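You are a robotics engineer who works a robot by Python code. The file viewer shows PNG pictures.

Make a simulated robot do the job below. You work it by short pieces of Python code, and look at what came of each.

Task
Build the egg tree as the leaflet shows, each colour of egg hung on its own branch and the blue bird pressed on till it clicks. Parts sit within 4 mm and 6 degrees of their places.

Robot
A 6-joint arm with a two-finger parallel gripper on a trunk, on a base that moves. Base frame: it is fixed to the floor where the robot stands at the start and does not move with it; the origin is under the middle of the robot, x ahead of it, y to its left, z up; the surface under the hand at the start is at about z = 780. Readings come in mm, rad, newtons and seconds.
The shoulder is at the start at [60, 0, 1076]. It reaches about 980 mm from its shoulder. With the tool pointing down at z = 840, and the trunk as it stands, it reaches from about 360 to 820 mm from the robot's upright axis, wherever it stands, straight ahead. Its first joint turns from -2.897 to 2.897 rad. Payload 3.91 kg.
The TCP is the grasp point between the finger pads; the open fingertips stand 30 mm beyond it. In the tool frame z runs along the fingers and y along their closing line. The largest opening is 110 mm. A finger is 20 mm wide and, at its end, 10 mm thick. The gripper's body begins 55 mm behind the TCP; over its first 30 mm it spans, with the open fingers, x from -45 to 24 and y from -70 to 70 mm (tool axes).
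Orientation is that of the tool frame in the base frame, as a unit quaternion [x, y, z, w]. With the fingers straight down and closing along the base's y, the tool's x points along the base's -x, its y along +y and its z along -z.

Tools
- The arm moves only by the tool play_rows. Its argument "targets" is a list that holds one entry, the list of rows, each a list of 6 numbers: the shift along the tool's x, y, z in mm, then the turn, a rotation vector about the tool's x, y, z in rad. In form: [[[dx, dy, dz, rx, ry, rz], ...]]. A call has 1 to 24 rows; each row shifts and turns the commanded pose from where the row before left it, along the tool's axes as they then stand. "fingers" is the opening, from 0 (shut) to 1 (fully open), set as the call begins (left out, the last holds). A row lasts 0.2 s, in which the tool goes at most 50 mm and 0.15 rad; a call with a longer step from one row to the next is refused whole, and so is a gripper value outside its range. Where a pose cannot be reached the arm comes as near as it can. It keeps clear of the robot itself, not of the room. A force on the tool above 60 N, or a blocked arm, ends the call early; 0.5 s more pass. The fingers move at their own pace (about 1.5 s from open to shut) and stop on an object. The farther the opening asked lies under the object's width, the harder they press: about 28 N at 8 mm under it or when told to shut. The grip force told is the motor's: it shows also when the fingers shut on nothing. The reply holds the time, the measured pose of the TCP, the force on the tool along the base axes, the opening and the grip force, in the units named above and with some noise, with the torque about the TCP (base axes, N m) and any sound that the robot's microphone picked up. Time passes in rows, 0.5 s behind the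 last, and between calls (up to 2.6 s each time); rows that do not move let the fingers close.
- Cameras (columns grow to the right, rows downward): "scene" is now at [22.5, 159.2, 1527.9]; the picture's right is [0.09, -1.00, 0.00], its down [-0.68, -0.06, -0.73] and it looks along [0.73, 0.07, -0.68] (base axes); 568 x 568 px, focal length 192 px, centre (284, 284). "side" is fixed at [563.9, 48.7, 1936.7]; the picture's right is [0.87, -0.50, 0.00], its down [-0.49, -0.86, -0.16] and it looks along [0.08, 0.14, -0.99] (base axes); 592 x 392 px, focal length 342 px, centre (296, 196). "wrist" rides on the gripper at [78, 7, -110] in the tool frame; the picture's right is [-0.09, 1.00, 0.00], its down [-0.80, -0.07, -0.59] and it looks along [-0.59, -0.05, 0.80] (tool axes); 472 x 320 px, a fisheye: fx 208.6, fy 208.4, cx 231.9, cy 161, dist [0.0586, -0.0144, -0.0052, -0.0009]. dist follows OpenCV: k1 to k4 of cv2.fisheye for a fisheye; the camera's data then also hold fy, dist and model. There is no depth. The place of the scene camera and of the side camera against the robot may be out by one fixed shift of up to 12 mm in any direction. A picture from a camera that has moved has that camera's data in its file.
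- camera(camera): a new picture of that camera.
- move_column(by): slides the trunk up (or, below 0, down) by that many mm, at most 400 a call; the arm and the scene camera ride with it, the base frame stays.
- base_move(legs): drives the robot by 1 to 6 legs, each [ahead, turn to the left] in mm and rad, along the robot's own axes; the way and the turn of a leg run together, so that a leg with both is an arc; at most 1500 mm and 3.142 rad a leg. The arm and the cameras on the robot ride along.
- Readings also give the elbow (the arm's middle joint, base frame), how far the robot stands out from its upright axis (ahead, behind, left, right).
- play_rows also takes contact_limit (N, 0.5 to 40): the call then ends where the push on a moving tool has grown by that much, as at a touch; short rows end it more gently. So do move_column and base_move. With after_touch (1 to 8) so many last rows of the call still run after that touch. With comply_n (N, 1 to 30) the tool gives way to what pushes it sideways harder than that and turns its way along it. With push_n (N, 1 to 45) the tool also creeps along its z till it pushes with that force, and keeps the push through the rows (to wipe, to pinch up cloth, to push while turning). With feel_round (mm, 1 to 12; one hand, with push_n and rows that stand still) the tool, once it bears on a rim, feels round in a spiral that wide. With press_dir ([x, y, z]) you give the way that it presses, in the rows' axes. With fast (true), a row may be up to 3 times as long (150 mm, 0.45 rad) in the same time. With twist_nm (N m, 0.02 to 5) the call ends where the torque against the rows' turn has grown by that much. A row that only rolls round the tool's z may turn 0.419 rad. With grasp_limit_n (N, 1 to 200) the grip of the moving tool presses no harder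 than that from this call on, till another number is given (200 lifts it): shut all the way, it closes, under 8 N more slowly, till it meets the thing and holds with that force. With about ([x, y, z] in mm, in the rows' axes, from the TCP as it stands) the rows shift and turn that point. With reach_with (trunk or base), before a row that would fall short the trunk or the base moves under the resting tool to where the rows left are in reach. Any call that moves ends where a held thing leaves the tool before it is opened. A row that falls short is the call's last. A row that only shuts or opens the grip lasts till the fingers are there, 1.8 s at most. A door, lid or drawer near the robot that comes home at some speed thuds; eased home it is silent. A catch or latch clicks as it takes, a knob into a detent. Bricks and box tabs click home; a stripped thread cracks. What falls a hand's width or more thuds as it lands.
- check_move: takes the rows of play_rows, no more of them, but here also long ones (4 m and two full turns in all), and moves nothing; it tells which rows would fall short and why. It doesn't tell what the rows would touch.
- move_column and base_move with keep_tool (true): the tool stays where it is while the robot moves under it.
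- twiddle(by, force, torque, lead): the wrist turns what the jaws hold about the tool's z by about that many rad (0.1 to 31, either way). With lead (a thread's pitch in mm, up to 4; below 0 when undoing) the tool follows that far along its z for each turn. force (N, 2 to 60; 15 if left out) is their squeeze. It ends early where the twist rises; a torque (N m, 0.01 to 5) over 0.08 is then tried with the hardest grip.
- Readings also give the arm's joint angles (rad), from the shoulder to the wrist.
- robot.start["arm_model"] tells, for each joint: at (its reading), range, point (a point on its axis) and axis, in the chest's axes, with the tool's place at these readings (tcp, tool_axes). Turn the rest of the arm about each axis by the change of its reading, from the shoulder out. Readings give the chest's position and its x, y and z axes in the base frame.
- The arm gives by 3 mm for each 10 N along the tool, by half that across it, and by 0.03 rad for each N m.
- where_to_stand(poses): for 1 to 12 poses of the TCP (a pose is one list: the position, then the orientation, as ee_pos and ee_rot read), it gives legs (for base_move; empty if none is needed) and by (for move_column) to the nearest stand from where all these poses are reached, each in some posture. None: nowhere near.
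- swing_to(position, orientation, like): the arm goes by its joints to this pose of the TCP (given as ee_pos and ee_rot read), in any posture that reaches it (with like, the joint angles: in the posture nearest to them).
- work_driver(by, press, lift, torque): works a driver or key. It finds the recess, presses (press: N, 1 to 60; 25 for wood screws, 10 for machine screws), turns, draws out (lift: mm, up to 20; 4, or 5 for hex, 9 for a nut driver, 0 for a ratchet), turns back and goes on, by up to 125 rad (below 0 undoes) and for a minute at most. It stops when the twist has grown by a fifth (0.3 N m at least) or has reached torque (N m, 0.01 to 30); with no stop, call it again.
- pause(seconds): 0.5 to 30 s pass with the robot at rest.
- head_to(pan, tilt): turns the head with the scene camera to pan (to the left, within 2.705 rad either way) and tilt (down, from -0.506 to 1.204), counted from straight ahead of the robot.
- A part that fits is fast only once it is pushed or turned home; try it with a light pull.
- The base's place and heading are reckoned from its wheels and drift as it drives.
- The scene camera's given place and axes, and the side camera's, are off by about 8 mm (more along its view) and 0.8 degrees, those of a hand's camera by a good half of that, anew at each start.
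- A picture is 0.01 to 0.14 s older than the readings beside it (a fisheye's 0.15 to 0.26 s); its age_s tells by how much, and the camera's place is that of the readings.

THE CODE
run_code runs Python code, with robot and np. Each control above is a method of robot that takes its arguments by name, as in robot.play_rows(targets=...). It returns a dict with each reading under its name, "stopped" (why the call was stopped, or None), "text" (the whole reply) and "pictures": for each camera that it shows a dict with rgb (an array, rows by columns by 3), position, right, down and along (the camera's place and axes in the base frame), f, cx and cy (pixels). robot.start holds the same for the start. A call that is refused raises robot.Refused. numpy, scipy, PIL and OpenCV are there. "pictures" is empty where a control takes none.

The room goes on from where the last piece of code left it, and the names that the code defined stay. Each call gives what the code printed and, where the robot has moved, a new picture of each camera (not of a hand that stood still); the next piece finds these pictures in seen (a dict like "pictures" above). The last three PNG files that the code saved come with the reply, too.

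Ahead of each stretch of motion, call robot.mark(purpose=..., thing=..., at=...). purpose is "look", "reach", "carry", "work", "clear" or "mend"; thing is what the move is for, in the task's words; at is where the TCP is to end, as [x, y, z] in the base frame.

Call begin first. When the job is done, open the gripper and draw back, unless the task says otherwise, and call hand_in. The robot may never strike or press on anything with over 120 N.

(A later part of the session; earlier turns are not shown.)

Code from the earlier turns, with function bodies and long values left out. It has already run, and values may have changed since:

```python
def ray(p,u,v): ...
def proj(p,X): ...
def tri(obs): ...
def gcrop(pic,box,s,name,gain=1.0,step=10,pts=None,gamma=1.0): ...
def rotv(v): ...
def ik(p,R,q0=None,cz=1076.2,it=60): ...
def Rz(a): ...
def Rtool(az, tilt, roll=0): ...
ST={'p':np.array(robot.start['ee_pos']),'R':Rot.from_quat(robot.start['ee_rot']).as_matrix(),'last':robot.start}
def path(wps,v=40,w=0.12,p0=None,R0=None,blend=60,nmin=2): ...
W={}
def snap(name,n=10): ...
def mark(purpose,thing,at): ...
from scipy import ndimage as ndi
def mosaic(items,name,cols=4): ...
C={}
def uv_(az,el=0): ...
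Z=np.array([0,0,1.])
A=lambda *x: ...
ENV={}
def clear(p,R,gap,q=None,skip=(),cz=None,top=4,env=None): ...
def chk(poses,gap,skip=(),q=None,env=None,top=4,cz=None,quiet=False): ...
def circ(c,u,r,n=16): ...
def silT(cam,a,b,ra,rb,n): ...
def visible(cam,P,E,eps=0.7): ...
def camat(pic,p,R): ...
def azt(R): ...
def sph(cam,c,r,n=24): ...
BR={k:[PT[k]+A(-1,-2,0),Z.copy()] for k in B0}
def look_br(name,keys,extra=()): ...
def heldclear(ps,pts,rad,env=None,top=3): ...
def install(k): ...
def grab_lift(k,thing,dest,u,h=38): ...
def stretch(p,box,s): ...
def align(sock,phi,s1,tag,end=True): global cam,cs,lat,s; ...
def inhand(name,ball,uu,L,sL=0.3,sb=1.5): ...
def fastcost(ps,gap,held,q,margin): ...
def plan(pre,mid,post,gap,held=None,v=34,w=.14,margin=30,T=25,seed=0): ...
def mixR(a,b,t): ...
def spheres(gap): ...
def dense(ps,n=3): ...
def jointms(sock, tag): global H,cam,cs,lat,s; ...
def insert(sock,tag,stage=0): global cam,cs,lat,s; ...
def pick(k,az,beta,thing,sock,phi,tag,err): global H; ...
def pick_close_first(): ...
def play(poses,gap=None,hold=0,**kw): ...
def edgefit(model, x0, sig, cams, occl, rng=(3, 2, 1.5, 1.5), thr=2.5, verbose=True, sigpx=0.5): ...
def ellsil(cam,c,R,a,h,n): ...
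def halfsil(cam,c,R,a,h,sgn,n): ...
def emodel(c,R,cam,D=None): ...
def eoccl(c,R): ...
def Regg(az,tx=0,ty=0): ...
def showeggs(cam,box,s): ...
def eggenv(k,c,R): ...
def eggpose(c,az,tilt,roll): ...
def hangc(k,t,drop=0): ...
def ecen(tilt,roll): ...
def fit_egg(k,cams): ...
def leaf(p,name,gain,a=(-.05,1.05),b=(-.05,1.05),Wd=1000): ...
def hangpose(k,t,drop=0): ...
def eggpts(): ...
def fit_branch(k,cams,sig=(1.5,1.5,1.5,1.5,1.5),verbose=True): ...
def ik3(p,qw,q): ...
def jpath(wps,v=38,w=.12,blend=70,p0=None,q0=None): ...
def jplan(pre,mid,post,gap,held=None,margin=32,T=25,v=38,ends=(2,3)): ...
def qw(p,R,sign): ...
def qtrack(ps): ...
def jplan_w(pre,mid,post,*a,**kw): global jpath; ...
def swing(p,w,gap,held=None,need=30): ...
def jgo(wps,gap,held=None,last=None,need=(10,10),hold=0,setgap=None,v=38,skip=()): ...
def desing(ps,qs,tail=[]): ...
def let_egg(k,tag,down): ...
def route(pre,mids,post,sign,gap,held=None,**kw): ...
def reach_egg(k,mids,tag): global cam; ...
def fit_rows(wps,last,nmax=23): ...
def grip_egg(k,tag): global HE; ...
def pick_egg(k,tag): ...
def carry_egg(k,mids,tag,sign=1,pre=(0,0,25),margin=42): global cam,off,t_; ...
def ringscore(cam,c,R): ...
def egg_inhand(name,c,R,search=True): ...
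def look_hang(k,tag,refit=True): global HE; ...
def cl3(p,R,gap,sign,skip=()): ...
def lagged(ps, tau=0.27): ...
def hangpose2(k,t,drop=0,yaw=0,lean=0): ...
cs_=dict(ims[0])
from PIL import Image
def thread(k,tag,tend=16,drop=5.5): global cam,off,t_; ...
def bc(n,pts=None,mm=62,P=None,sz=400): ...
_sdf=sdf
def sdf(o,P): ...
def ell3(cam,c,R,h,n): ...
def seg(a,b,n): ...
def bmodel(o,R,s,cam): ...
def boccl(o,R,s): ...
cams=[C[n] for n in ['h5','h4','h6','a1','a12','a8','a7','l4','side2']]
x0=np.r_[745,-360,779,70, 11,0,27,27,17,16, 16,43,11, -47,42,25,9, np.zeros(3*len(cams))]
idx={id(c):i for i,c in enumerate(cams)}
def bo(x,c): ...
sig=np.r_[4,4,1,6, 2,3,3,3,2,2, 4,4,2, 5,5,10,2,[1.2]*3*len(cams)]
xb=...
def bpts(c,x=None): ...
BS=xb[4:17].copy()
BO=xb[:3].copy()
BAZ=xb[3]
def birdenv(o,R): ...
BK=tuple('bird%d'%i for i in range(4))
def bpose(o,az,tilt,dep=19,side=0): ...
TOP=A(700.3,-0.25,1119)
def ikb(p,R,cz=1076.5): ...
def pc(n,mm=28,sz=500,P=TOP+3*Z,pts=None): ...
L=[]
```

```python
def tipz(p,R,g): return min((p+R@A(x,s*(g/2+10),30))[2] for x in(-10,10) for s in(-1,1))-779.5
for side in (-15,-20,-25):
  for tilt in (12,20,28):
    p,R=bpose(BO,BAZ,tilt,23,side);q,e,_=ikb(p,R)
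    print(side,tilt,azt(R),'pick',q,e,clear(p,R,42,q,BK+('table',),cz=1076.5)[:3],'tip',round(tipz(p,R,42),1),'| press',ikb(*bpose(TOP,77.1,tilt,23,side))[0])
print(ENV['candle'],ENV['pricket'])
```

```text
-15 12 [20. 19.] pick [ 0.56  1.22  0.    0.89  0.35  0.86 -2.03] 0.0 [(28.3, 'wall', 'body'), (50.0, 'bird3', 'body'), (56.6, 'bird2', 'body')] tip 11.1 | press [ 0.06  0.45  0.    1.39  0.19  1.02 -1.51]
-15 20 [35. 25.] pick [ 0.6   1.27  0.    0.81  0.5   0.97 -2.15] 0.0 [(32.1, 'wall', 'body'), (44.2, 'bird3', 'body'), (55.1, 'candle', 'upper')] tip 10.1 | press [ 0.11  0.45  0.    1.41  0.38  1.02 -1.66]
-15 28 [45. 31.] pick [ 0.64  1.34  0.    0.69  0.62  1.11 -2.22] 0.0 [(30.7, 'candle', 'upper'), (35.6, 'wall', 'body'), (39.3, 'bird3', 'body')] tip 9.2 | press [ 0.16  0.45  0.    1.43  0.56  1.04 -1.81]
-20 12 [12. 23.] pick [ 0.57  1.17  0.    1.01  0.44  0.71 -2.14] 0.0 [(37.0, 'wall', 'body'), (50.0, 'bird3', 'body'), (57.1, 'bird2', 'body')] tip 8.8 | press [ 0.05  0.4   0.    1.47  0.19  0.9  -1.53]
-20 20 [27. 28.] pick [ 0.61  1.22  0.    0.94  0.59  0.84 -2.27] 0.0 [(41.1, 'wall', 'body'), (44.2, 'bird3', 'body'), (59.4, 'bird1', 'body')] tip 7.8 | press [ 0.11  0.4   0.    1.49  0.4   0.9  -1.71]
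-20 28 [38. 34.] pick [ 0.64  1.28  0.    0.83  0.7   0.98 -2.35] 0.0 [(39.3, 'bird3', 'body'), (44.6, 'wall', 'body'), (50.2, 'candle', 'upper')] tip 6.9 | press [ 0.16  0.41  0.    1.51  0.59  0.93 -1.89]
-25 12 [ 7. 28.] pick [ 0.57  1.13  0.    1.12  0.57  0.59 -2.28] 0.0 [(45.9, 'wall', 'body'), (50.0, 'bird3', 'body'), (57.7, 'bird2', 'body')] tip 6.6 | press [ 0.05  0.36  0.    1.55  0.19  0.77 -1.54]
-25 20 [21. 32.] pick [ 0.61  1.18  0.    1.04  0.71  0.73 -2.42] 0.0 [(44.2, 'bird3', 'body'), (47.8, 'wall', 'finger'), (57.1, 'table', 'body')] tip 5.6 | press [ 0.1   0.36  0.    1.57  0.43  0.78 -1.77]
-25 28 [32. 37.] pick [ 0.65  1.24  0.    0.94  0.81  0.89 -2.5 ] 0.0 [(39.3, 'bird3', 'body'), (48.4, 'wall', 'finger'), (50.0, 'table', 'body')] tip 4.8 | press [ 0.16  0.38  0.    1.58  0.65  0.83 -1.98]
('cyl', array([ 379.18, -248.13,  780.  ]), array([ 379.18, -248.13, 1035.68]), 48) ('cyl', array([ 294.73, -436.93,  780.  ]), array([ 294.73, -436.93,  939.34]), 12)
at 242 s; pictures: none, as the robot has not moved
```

```python
BT,BSD=20,-20
pB,RB=bpose(BO,BAZ,BT,23,BSD);pre=pB-42*RB[:,2]
ps,c,cm,h,ok=route([(ST['p']+A(-3,18,25),ST['R'])],[(580,70,1090),(590,-120,1085),(660,-330,1000)],[(pre-25*RB[:,2]+4*Z,RB),(pre,RB)],1,48,T=35,margin=42)
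print(c,cm,ok);chk(lagged(ps),50,top=8)
for p,R in ps: print(p,azt(R))
```

```text
jplan 2163 1504 867 [(array([ 578.,   75., 1090.]), array([-0.62,  1.23, -0.93])), (array([ 575.,  -99., 1050.]), array([-0.27,  0.71, -1.43])), (array([ 677., -319.,  916.]), array([ 0.32,  0.68, -2.13]))]
n 63 ikerr 0.0 maxdq 0.06 min|q5| 0.69 qend [ 0.63  1.13  0.    1.02  0.59  0.86 -2.29] [(25.0, 'bird2', 'finger', 62), (25.7, 'bird1', 'finger', 62), (25.9, 'bird3', 'finger', 62), (29.6, 'E_yellow', 'finger', 0)]
n 47 ikerr 0.0 maxdq 0.05 min|q5| 0.69 qend [ 0.59  0.96  0.    1.22  0.45  0.78 -2.21] [(37.2, 'BF', 'finger', 9), (40.5, 'E_yellowring', 'finger', 0), (41.0, 'BR', 'finger', 24), (42.0, 'BFball', 'finger', 0)]
[(99,)] rows 21 max turn 0.115 True
25.0 37.2 True
n 63 ikerr 0.0 maxdq 0.05 min|q5| 0.69 qend [ 0.63  1.12  0.    1.02  0.59  0.86 -2.29] [(27.7, 'bird2', 'finger', 62), (27.9, 'bird3', 'finger', 62), (28.4, 'bird1', 'finger', 62), (30.8, 'E_yellow', 'finger', 0), (31.0, 'E_yellowtop', 'finger', 0), (37.0, 'BF', 'finger', 17), (37.2, 'E_yellowring', 'finger', 6), (37.8, 'BFball', 'finger', 5)]
[594.74  93.04 982.41] [-90.  50.]
[ 591.32   99.34 1006.95] [-89.  48.]
[ 585.89   89.6  1040.47] [-88.  42.]
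[ 581.2    75.84 1067.63] [-85.  36.]
[ 578.27   53.3  1080.02] [-83.  31.]
[ 577.09   22.04 1077.75] [-80.  26.]
[ 576.56  -12.51 1069.95] [-76.  21.]
[ 576.43  -46.87 1061.88] [-67.  17.]
[ 579.24  -79.83 1051.76] [-57.  15.]
[ 585.47 -111.16 1039.26] [-48.  14.]
[ 595.12 -140.87 1024.39] [-40.  12.]
[ 607.7  -169.18 1007.47] [-31.  11.]
[ 620.67 -197.31  990.29] [-20.  11.]
[ 633.63 -225.44  973.1 ] [-9. 11.]
[ 646.6  -253.57  955.92] [ 0. 13.]
[ 659.56 -281.7   938.73] [ 6. 15.]
[ 672.75 -310.02  922.14] [10. 17.]
[ 686.81 -339.11  907.86] [18. 21.]
[ 701.58 -368.82  895.52] [25. 26.]
[ 712.67 -377.79  877.58] [27. 28.]
[ 717.83 -375.12  864.66] [27. 28.]
at 242 s; pictures: scene, wrist, side
```

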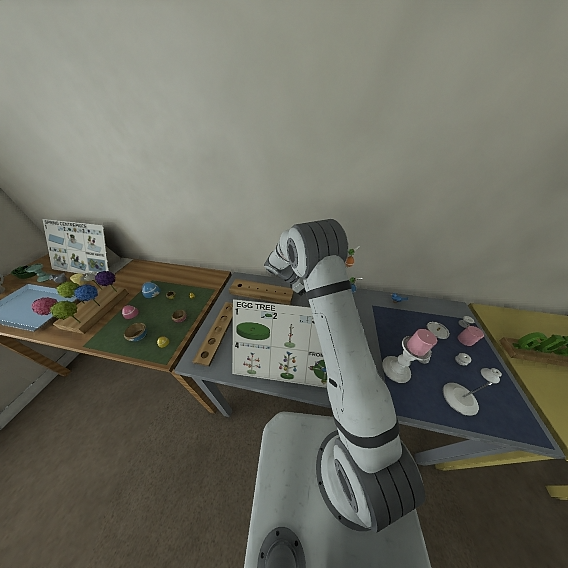

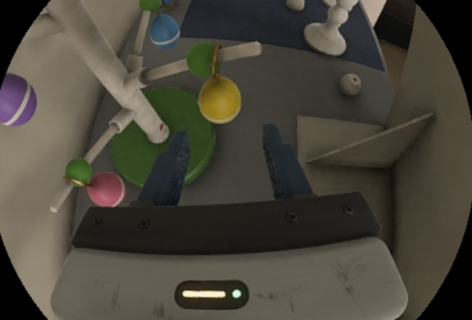

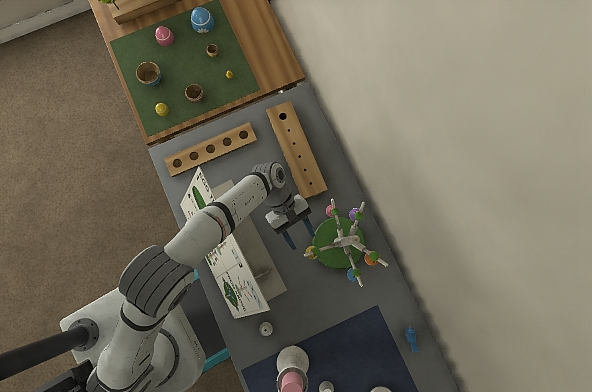

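```python
mark('reach','blue bird',pB);r=play(ps,gap=43,hold=2);assert not r['stopped']
cam=look_br('m1',BR)
def fitbird(cam,x0,sig,**kw): return edgefit(lambda x,c:bmodel(x[:3],Rz(x[3]),BS,c),x0,sig,[cam],lambda x,c:boccl(x[:3],Rz(x[3]),BS),**kw)
x1=fitbird(cam,np.r_[BO,BAZ],[2.5,2.5,.8,3],rng=(5,3,2,1.5))
def bvis(c,o,R,s=None):
    s=BS if s is None else s;P=bmodel(o,R,s,c)[0];return proj(c,P[visible(c,P,boccl(o,R,s))])
gcrop(cam,(160,50,300,190),7,'a.png',1.5,pts=bvis(cam,x1[:3],Rz(x1[3])));print('err',cam['tp']-ST['p'])
```

```text
stopped: None | pos [ 715.9 -377.   864.9] err [-1.93 -1.88  0.24] rerr(deg) [-0.02  0.2  -0.04] F [-1.9, -0.8, 0.0] T [-0.01, -0.01, 0.03] gap 44.1 0.2 q [0.635, 1.129, 0.0, 1.007, 0.581, 0.866, -2.281] chest [-0.2, -1.1, 1076.5]
   extra {'mean force': [0.13, -0.41, -0.35], "joints allow a turn about the tool's z of": [5.236, -0.698]}
m1 cam in tool [  78.7     5.34 -108.56] sd [0. 0. 0.] imgsd 3.913188704377
fit [ 745.11 -361.9   779.84   71.01] 
 sd [0.29 0.34 0.38 0.5 ] n [79] med px 0.23
err [-1.2  -2.86 -0.06]
at 247 s; pictures: scene, wrist, side, a.png
```

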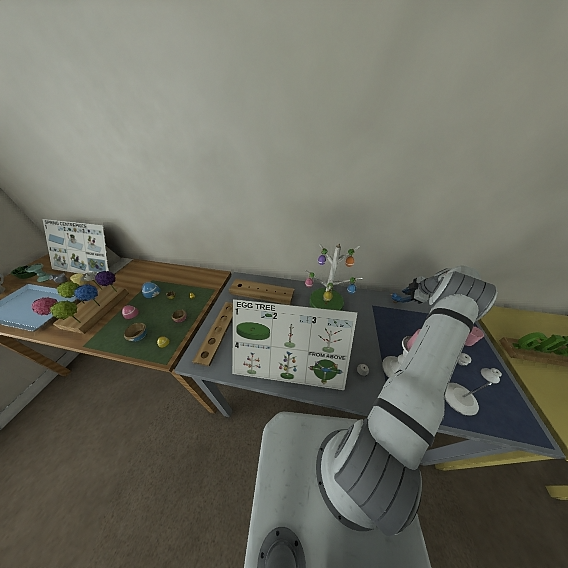

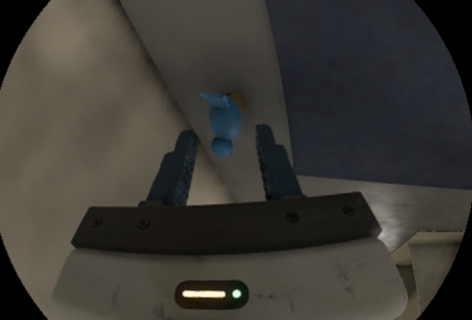

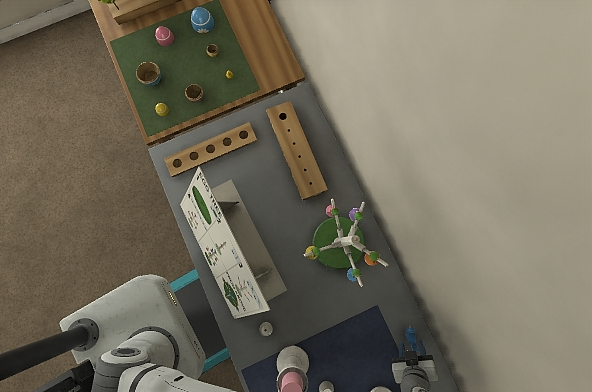

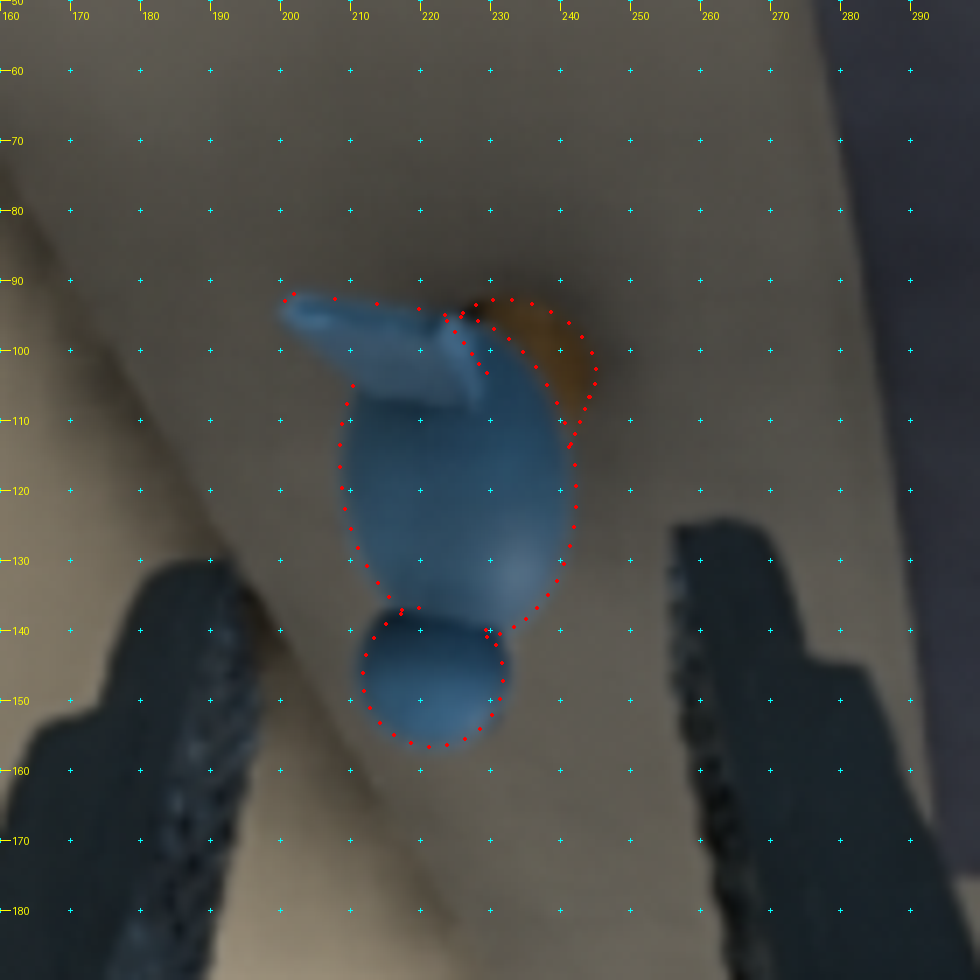

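```python
BO1=x1[:3].copy();BAZ=70.9;BS[8]=9.9
pB,RB=bpose(BO1,BAZ,BT,23,BSD);err=0.5*(cam['tp']-ST['p'])
ps=path([(pB-err-6*RB[:,2],RB)],v=14)+[(pB-err,RB)];c,q=chk(ps,44,skip=BK,top=6);print(tipz(pB,RB,44))
r=play(ps,hold=1);assert np.linalg.norm(r['wrist_force'])<4
cam=look_br('m2',BR);x2=fitbird(cam,x1,[2,2,.8,2],rng=(5,3,2,1.5))
gcrop(cam,(160,70,300,210),7,'a.png',1.6,pts=bvis(cam,x2[:3],Rz(x2[3])));print('err',cam['tp']-ST['p'])
print('body centre in tool',cam['tR'].T@(x2[:3]+BS[2]*Z-cam['tp']))
```

```text
n 6 ikerr 0.0 maxdq 0.02 min|q5| 0.84 qend [ 0.61  1.22  0.    0.93  0.59  0.84 -2.27] [(7.3, 'table', 'finger', 5), (40.4, 'wall', 'body', 5), (43.1, 'bird3', 'body', 5), (58.4, 'bird1', 'body', 5)]
6.743642983273048
stopped: None | pos [ 737.1 -367.9  828. ] err [ 0.95 -2.41  1.08] rerr(deg) [-0.07 -0.12  0.1 ] F [0.2, 0.0, 0.4] T [-0.02, -0.05, -0.03] gap 44.1 0.0 q [0.609, 1.222, 0.0, 0.922, 0.588, 0.848, -2.271] chest [0.1, -1.2, 1076.5]
   extra {"joints allow a turn about the tool's z of": [5.236, -0.698]}
m2 cam in tool [  76.94    6.44 -109.11] sd [0. 0. 0.] imgsd 3.758653270504172
fit [ 746.3  -362.19  778.11   71.07] 
 sd [0.22 0.3  0.27 0.43] n [82] med px 0.275
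err [ 1.36 -2.49  1.18]
body centre in tool [ 0.39  1.97 25.45]
at 249 s; pictures: scene, wrist, side, a.png
```

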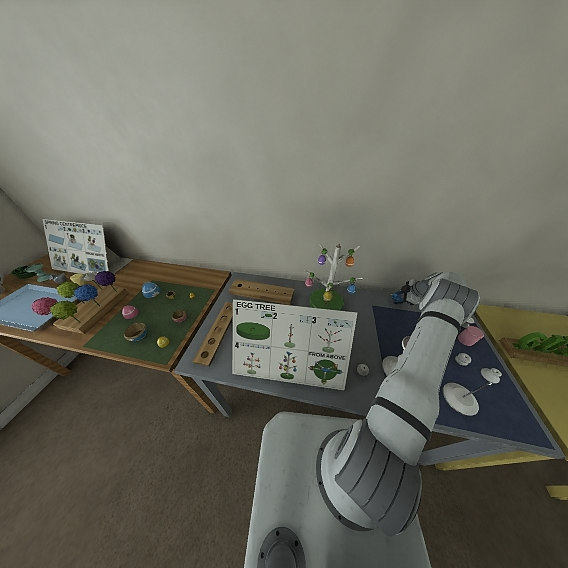

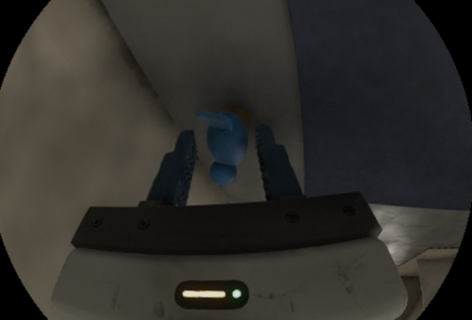

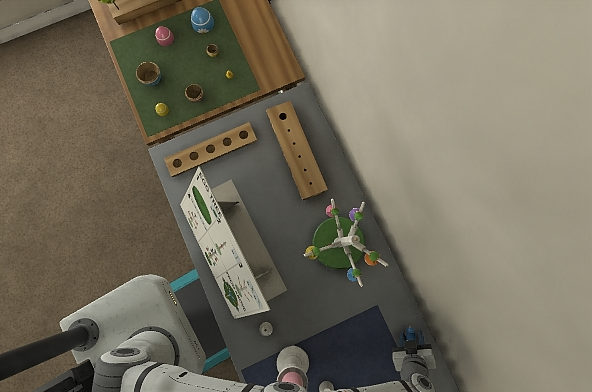

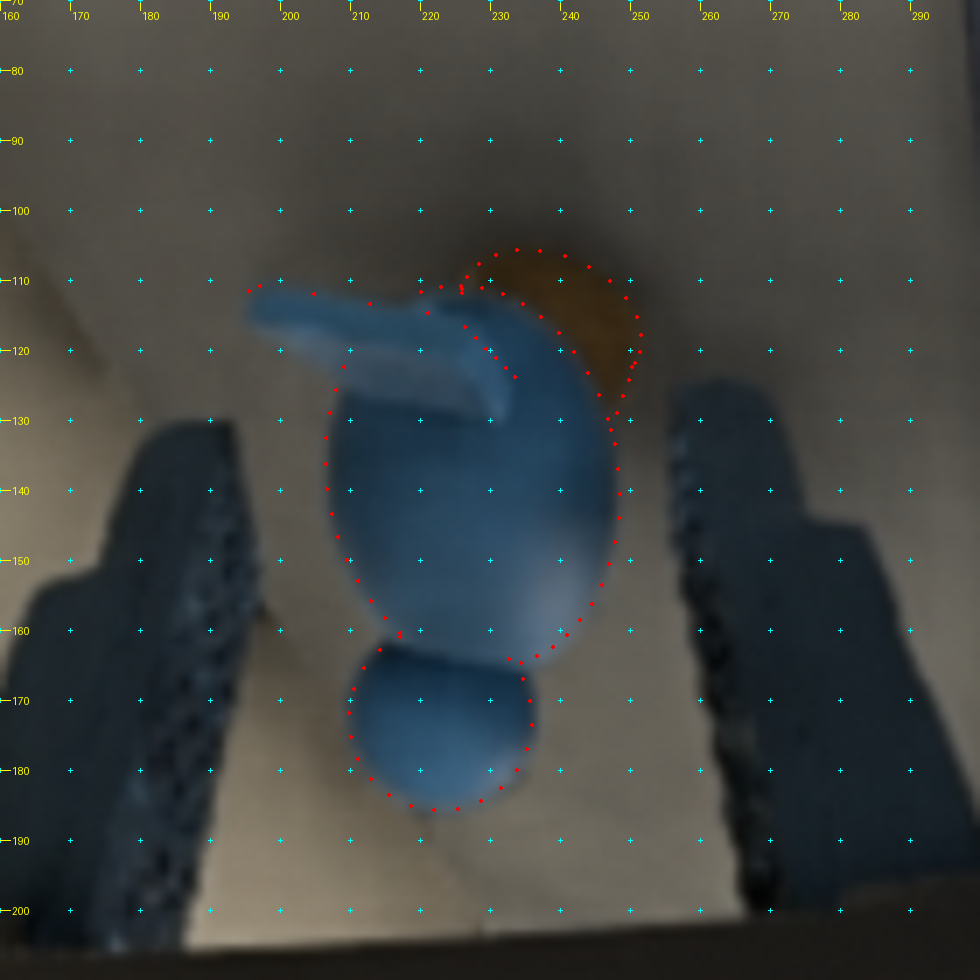

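```python
p=ST['p']+RB@A(0.5,1.5,3.2);print('tip',tipz(p+cam['tp']-ST['p'],RB,44))
r=play([(p,RB)]);assert np.linalg.norm(r['wrist_force'])<4
r=play([(p,RB)],gap=0,hold=4,grasp_limit_n=200);assert 24<r['finger_gap']<33
look_br('m3',BR)
mark('carry','blue bird',bpose(TOP,77.1,BT,22,BSD)[0])
r=play([(p+t*Z,RB) for t in (3,10,22,36)],hold=1);snap('m4')
cH=camat(W['m4'],np.zeros(3),np.eye(3))
R0=C['m3']['tR'].T@Rz(BAZ);c0=A(0,0.4,22)
def hb(x): R=rotv(np.radians(x[3:6]))@R0;return x[:3]-R@A(0,0,BS[2]),R
xh=edgefit(lambda x,c:bmodel(*hb(x),BS,c),np.r_[c0,0,0,0],[2,.6,2,4,4,4],[cH],lambda x,c:boccl(*hb(x),BS),rng=(5,3,2,1.5))
mosaic([gcrop(cH,(170,80,290,210),6,None,1.6,pts=bvis(cH,*hb(xh))),gcrop(C['m3'],(170,80,290,210),6,None,1.6)],'a.png',2)
```

```text
tip 4.456255658976943
stopped: None | pos [ 736.7 -367.2  824.4] err [ 0.65 -2.41  0.97] rerr(deg) [-0.08 -0.01 -0.15] F [-0.2, -0.3, -0.4] T [0.01, -0.02, 0.0] gap 44.1 0.0 q [0.607, 1.223, 0.0, 0.927, 0.59, 0.843, -2.272] chest [-0.1, -1.1, 1076.5]
   extra {"joints allow a turn about the tool's z of": [5.236, -0.698]}
stopped: None | pos [ 737.2 -367.3  824.7] err [ 1.15 -2.51  1.27] rerr(deg) [-0.08 -0.01 -0.15] F [0.7, -0.1, -0.7] T [-0.03, 0.02, -0.01] gap 27.5 28.1 q [0.607, 1.223, 0.0, 0.923, 0.588, 0.843, -2.271] chest [0.1, -1.2, 1076.5]
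   extra {'mean force': [0.13, -0.02, 0.02], "joints allow a turn about the tool's z of": [5.236, -0.698]}
m3 cam in tool [  77.06    6.93 -109.76] sd [0. 0. 0.] imgsd 1.8894252649246326
stopped: None | pos [ 733.6 -368.2  860.7] err [-2.45 -3.41  1.27] rerr(deg) [-0.17 -0.08 -0.18] F [0.2, 0.1, -0.6] T [0.0, -0.02, 0.01] gap 27.5 27.9 q [0.611, 1.166, 0.0, 0.942, 0.571, 0.878, -2.244] chest [-0.1, -1.1, 1076.5]
   extra {"joints allow a turn about the tool's z of": [5.236, -0.698]}
m4 cam in tool [  77.69    4.49 -109.3 ] sd [0. 0. 0.] imgsd 3.0367363010903428
fit [-0.99  0.2  22.17  1.69  0.51  0.74] 
 sd [0.26 0.1  0.44 0.4  0.29 0.38] n [60] med px 0.315
at 253 s; pictures: scene, wrist, side, a.png
```

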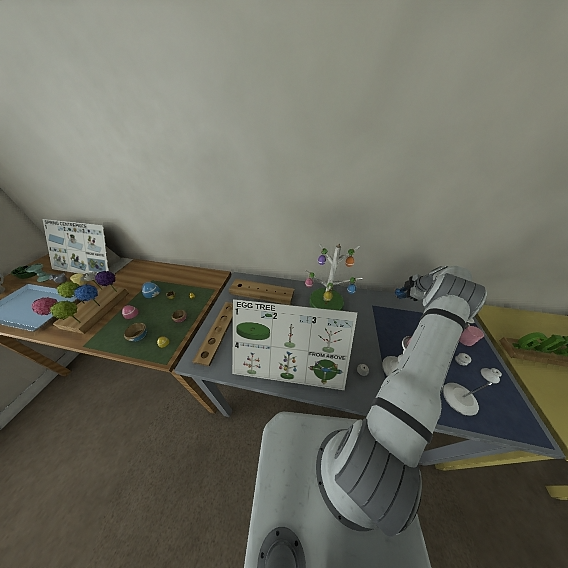

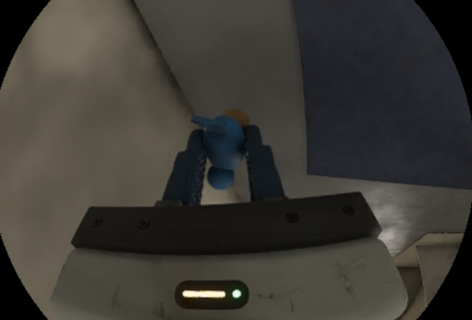

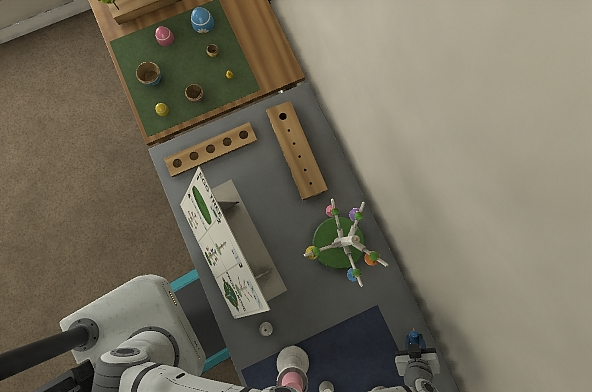

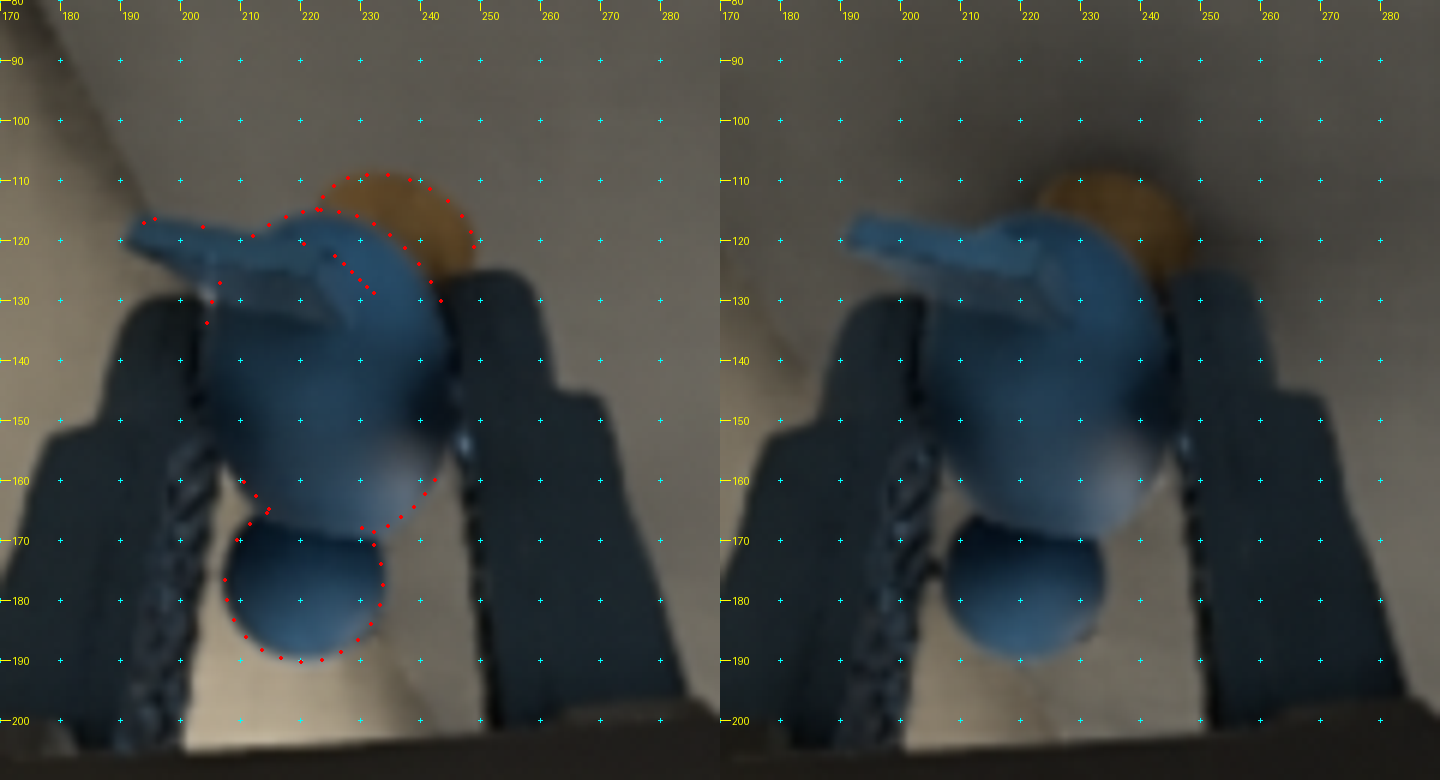

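```python
def bmodel(o,R,s,cam):
    rf,bx,bz,a,b,c,hx,hz,hr,tx,tz,ta,tw,th=s[:14];w=lambda v:o+R@v;Rt=rotv(A(0,np.radians(ta),0));d=Rt[:,0];n=Rt[:,2]*th
    t0=A(tx,0,tz);Y=A(0,tw,0)
    parts=[silT(cam,w(1.5*Z),w(12*Z),rf,rf,5),circ(o,R[:,2],rf,40),ell3(cam,w(A(bx,0,bz)),R,A(a,b,c),56),sph(cam,w(A(hx,0,hz)),hr,24)]
    for sn in(-1,1):
        parts+=[seg(w(t0-Y+sn*n),w(t0+Y+sn*n),5),seg(w(t0+sn*Y-n*.4),w(t0+sn*Y+n*.4),2)]+[seg(w(t0+sy*Y+sn*n),w(t0+sy*Y+sn*n+22*d),5) for sy in(-1,1)]
    return [np.concatenate([p[i] for p in parts]) for i in range(3)]
def boccl(o,R,s):
    rf,bx,bz,a,b,c,hx,hz,hr,tx,tz,ta,tw,th=s[:14];w=lambda *v:o+R@A(*v);Rt=rotv(A(0,np.radians(ta),0))
    return [('cyl',w(0,0,-.5),w(0,0,16),rf+.5),('ell',w(bx,0,bz),R,A(a,b,c)+.55),('ell',w(hx,0,hz),R,A(hr,hr,hr)+.55),('box',w(*(A(tx,0,tz)+15*Rt[:,0])),R@Rt,A(15,tw,th)+.6)]
cams=[C[n] for n in ['h5','h6','a1','a12','a8','a7','l4','side2','m1','m2']]+[cH];idx={id(c):i for i,c in enumerate(cams)}
def bp(x,c):
    if c is cH: R=rotv(np.radians(x[21:24]))@R0;return x[18:21]-R@A(0,0,x[6]),R
    i=idx[id(c)];return x[:3]+x[24+3*i:27+3*i],Rz(x[3])
x0=np.r_[745.2,-361.5,779.6,70.9, 10.8,-.5,27,25.7,15,14.7, 18,43.6,10, -44.2,45.8,31.6,8.9,1.7, -1,.3,22,1.5,0,0, np.zeros(30)]
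sig=np.r_[3,3,.7,3, 1,1.5,2,1.5,1,1, 2,2,1, 3,3,6,1,.6, 2,.4,2,3,3,3,[1.2]*30]
xb=edgefit(lambda x,c:bmodel(*bp(x,c),x[4:18],c),x0,sig,cams,lambda x,c:boccl(*bp(x,c),x[4:18]),rng=(3,2,1.5,1.2,1.2),verbose=False)
print(xb[:4],xb[4:18],xb[18:24]);print(xb[24:].reshape(-1,3))
BS=xb[4:18].copy();oT,RT=bp(xb,cH);print('foot in tool',oT)
mosaic([gcrop(cH,(170,80,290,210),5,None,1.6,pts=bvis(cH,oT,RT)),gcrop(C['m2'],(170,80,290,210),5,None,1.6,pts=bvis(C['m2'],*bp(xb,C['m2']))),gcrop(C['m1'],(170,60,290,190),5,None,1.6,pts=bvis(C['m1'],*bp(xb,C['m1'])))],'a.png',3)
# trunk top and peg
def topmodel(t,u,s,cam):
    rt,rp,hp=s[:3]
    parts=[circ(t,u,rt,36),silT(cam,t-2*u,t-28*u,rt,rt+s[3]*26,8),silT(cam,t+2*u,t+9*u,rp,rp,5),circ(t,u,rp,12),circ(t+hp*u,u,rp-.8,10)]
    return [np.concatenate([p[i] for p in parts]) for i in range(3)]
def topoccl(t,u,s): return [('cyl',t-60*u,t+.5*u,s[0]+.5),('cyl',t,t+(s[2])*u,s[1]+.4)]
cams=[C[n] for n in ['j5','j4','i4','d7','d4','d6','f7','f6','f4']];idx2={id(c):i for i,c in enumerate(cams)}
tp_=lambda x,c:x[:3]+x[7+3*idx2[id(c)]:10+3*idx2[id(c)]]
xt=edgefit(lambda x,c:topmodel(tp_(x,c),Z,x[3:7],c),np.r_[TOP,9.5,3,12,0.0,np.zeros(27)],np.r_[2,2,2,1,1,2,.02,[1.3]*27],cams,lambda x,c:topoccl(tp_(x,c),Z,x[3:7]),rng=(5,3,2,1.5,1.2),verbose=False)
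print(xt[:7]);print(xt[7:].reshape(-1,3));TS=xt[3:7].copy()
def tpts(c): P=topmodel(tp_(xt,c),Z,TS,c)[0];return P[visible(c,P,topoccl(tp_(xt,c),Z,TS))]
mosaic([pc(n,pts=tpts,sz=400) for n in ['j5','j4','i4','d7','d4','f7','f6','f4']],'b.png',4)
```

```text
[ 744.69 -362.25  779.74   69.85] [ 10.59  -0.4   27.19  25.78  14.86  14.49  18.63  42.46  10.06 -43.49  45.37  31.16   8.43   1.37] [-0.02  0.   20.03  1.26  0.7   1.08]
[[-0.32  0.29  0.58]
 [-0.28  1.34 -1.07]
 [-0.38 -0.91  0.92]
 [-0.47 -0.28  0.12]
 [-1.82 -0.4   0.65]
 [ 0.35 -0.44  0.7 ]
 [ 1.87  1.56 -0.61]
 [-0.31 -0.9   0.3 ]
 [ 0.38  0.21 -0.15]
 [ 0.9  -0.58 -1.04]]
foot in tool [ 8.82  8.94 44.14]
[ 700.47   -0.24 1121.09   10.1     2.76    7.03    0.02]
[[ 0.53 -0.87 -1.19]
 [-0.48 -2.33 -2.45]
 [ 0.18  1.42 -0.77]
 [-2.18 -0.18  2.65]
 [ 0.38 -0.25  0.87]
 [-0.47  0.65  1.52]
 [ 2.29 -0.3  -0.39]
 [ 0.19  1.88  0.9 ]
 [-0.38 -0.01 -0.26]]
at 253 s; pictures: a.png, b.png
```

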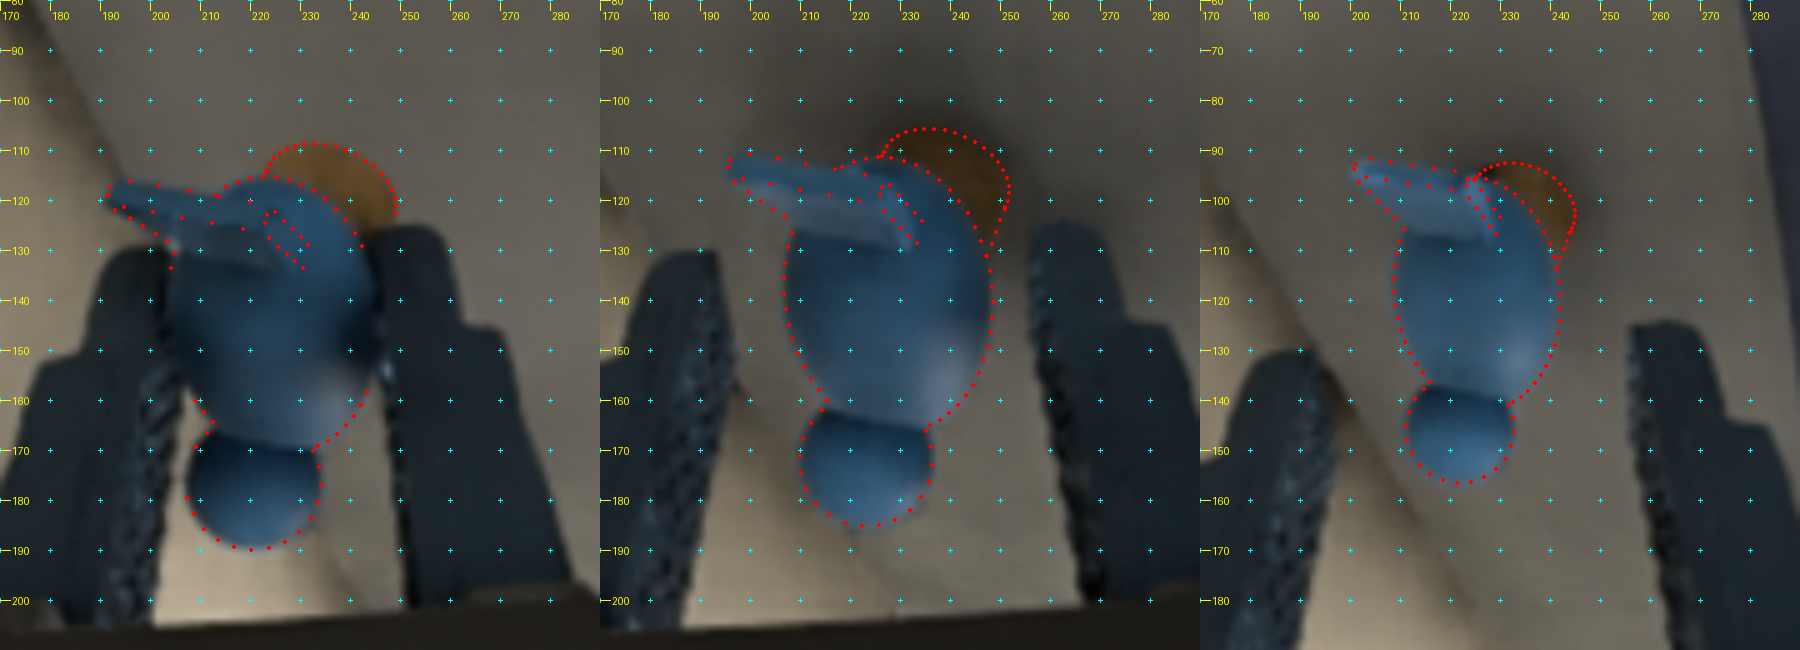

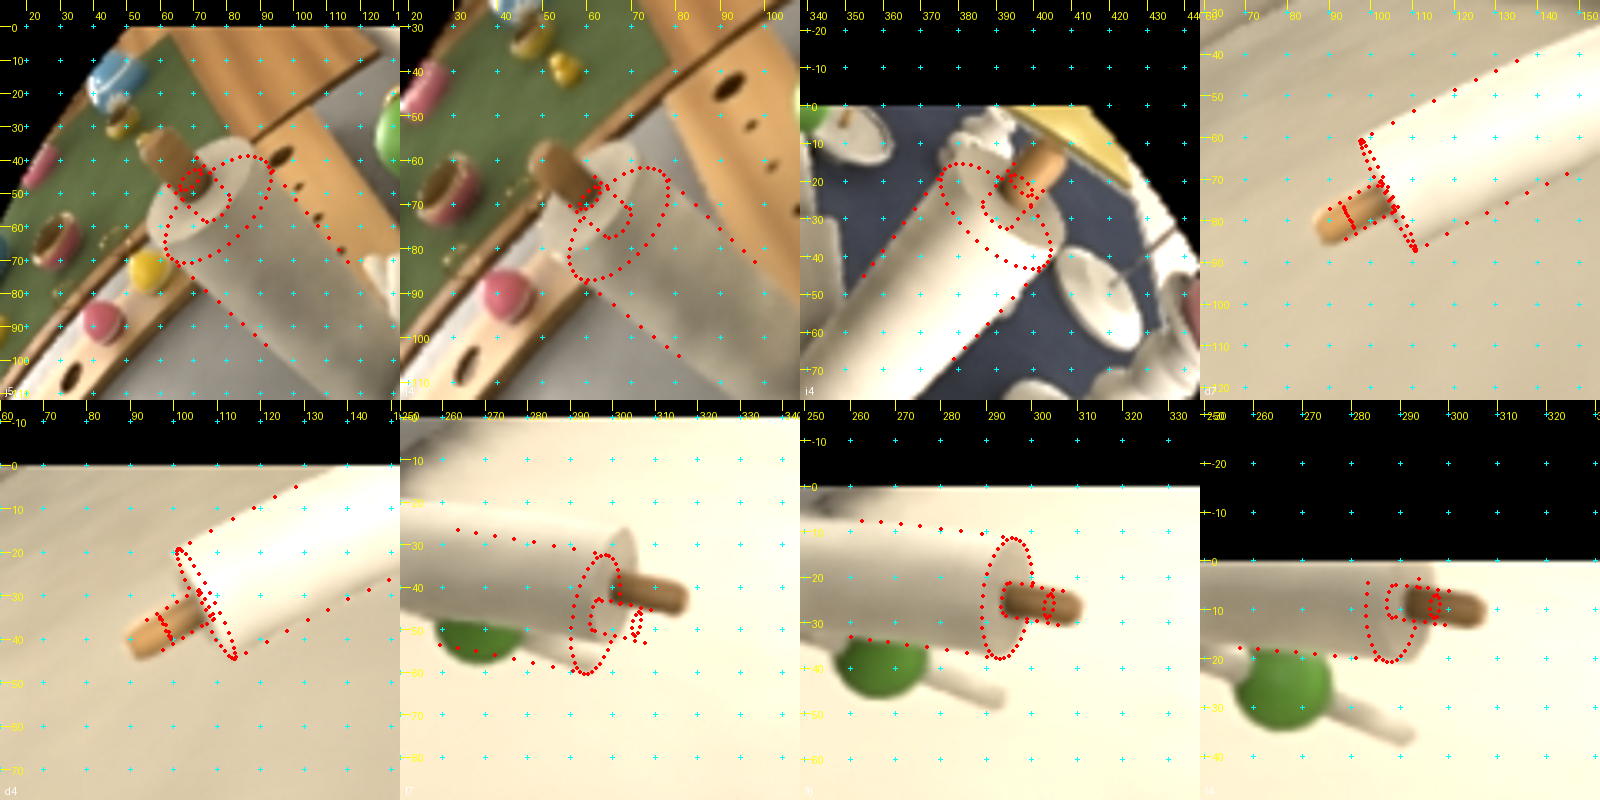

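```python
man={'j5':(72,48.5),'j4':(60.7,67.8),'i4':(393.3,24.5),'d7':(103.8,73.3),'d4':(106.5,31.8),'d6':(106.3,59.5),'f7':(300.7,39.5),'f6':(294.8,24.5),'f4':(291.6,8.3)}
t0,e=tri([(C[n],*v) for n,v in man.items()]);print(t0,e)
offs=[]
for n,v in man.items():
    o,d=ray(C[n],*v);offs.append(o+d*((t0-o)@d)-t0)
offs=np.array(offs)
xt=edgefit(lambda x,c:topmodel(tp_(x,c),Z,x[3:7],c),np.r_[t0,10,3,12,0.0,offs.ravel()],np.r_[.5,.5,.5,1,.5,1,.02,[1.3]*27],cams,lambda x,c:topoccl(tp_(x,c),Z,x[3:7]),rng=(2.5,2,1.5,1.2),verbose=False)
print(xt[:7]);print(xt[:3]+xt[7:].reshape(-1,3));TS=xt[3:7].copy();TOP=xt[:3]+xt[7:].reshape(-1,3).mean(0);print(TOP)
mosaic([pc(n,pts=tpts,sz=400) for n in ['j5','j4','i4','d7','d4','f7','f6','f4']],'b.png',4)
```

```text
[ 699.61    0.94 1123.14] [1.53 0.76 1.1  2.18 0.73 0.31 2.12 0.73 0.78]
[ 699.8     0.93 1123.39    9.96    2.83   11.94    0.02]
[[ 700.92   -0.08 1124.29]
 [ 699.63   -0.1  1124.81]
 [ 700.17    0.35 1124.23]
 [ 697.9     1.22 1124.05]
 [ 700.75   -0.06 1123.36]
 [ 699.88    1.68 1123.38]
 [ 699.13    3.28 1122.81]
 [ 700.46    1.37 1122.12]
 [ 700.6     0.65 1123.2 ]]
[ 699.94    0.92 1123.58]
at 253 s; pictures: b.png
```

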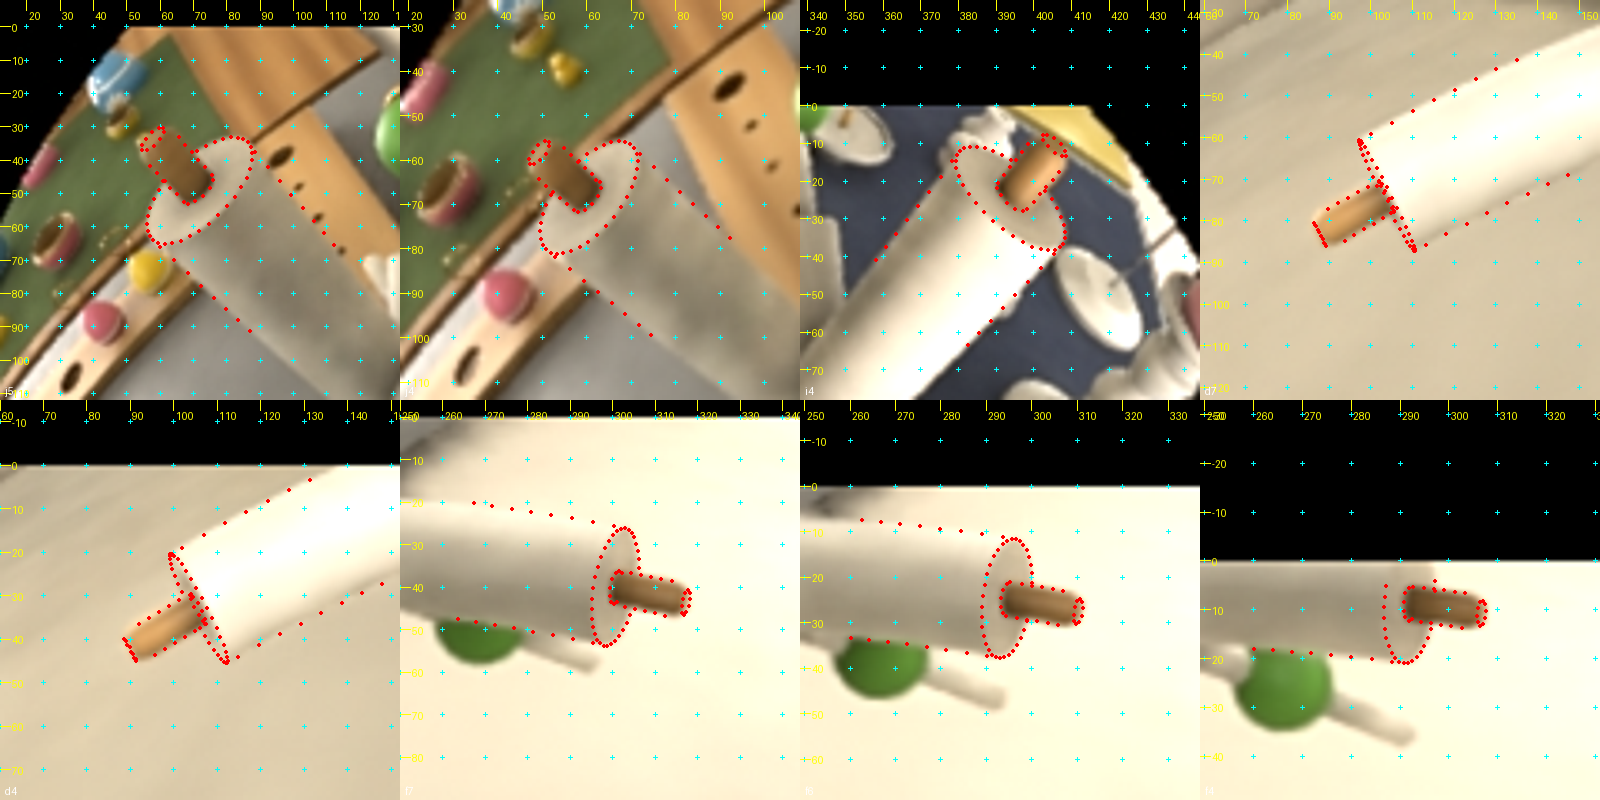

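```python
TOP=A(700.1,0.3,1124.0)
ENV['peg']=('cyl',TOP,TOP+12*Z,3);ENV['trunk2']=('cyl',A(700.2,0,813),TOP,10.4)
for n in BK: ENV.pop(n,None)
def bird_at(o,az=77.1): R=Rz(az)@RT.T;return o-R@oT,R
def birdpts():
    P=A(0,0,8),A(0,0,27),A(14,0,27),A(-14,0,27),A(19,0,42),A(-36,0,41),A(29,0,42);return np.array([oT+RT@p for p in P]),A(13,15,13,13,11,12,4)
pP,RP=bird_at(TOP+25*Z)
ps,c,cm,h,ok=route([(ST['p']+A(-3,3,25),ST['R'])],[(715,-250,1080),(690,-110,1225)],[(pP+A(0,-8,26),RP),(pP,RP)],1,30,birdpts(),T=25,margin=42)
print(c,cm,h,ok);chk(lagged(ps),30);print(heldclear(lagged(ps),*birdpts(),top=4))
for p,R in ps: print(p+R@oT,azt(R))
# rectified leaflet
sc=dict(C['scene']);_,lc,lR,lh=ENV['leaflet']
u,v=np.meshgrid(np.arange(80,-212,-.25),np.arange(0,-152,-.25));P=lc+u[...,None]*lR[:,0]+v[...,None]*lR[:,1];uv=proj(sc,P)
outs=[]
for rgb in (sc['rgb'],cs_['rgb']):
    outs.append(Image.fromarray(np.clip(np.stack([ndi.map_coordinates(rgb[...,k].astype(float),[uv[...,1]-.5,uv[...,0]-.5],order=3) for k in range(3)],-1)*1.4,0,255).astype(np.uint8)))
mosaic(outs,'a.png',1)
```

```text
jplan 1922 658 627 [(array([ 710., -228., 1033.]), array([ 0.54,  0.91, -2.14])), (array([ 665., -124., 1157.]), array([ 0.47,  0.98, -1.94]))]
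n 51 ikerr 0.0 maxdq 0.03 min|q5| 0.87 qend [ 0.11  0.4   0.    1.42  0.39  0.99 -1.7 ] [(24.7, 'peg', 'finger', 50), (33.4, 'trunk2', 'finger', 50), (40.3, 'BUR', 'finger', 34), (41.1, 'wall', 'body', 0)]
n 35 ikerr 0.0 maxdq 0.02 min|q5| 0.89 qend [ 0.19  0.4   0.    1.41  0.41  1.04 -1.76] [(40.3, 'BUR', 'finger', 26), (46.7, 'peg', 'finger', 34), (50.7, 'E_orangering', 'finger', 26), (51.6, 'wall', 'body', 0)]
[(30.5, 'peg', 44), (35.3, 'table', 0), (37.5, 'trunk2', 43), (40.9, 'BUR', 33)] rows 17 max turn 0.019 True
24.7 40.3 30.5 True
n 51 ikerr 0.0 maxdq 0.02 min|q5| 0.87 qend [ 0.11  0.4   0.    1.41  0.38  1.   -1.7 ] [(27.4, 'peg', 'finger', 50), (36.0, 'trunk2', 'finger', 50), (39.9, 'BUR', 'finger', 34), (41.3, 'wall', 'body', 0)]
[(10.7, 'peg', 50), (22.7, 'trunk2', 50), (36.2, 'table', 0), (40.5, 'BUR', 33)]
[ 743.01 -358.85  828.68] [28. 28.]
[ 739.37 -345.6   852.57] [29. 28.]
[ 734.77 -321.41  879.02] [31. 27.]
[ 730.35 -297.37  905.49] [32. 27.]
[ 726.13 -273.45  931.98] [33. 27.]
[ 721.54 -249.72  958.47] [34. 27.]
[ 715.55 -226.36  984.95] [35. 27.]
[ 708.13 -203.37 1011.39] [35. 27.]
[ 699.28 -180.76 1037.8 ] [36. 27.]
[ 689.68 -158.4  1064.21] [36. 27.]
[ 682.55 -134.97 1089.37] [36. 28.]
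[ 680.12 -109.31 1112.03] [36. 28.]
[ 682.38  -81.43 1132.17] [37. 28.]
[ 689.01  -51.48 1149.99] [37. 27.]
[ 696.67  -21.1  1167.34] [37. 27.]
[ 700.09   -3.91 1162.69] [37. 28.]
[ 700.1    0.3 1149. ] [37. 28.]
at 253 s; pictures: scene, wrist, side, a.png
```

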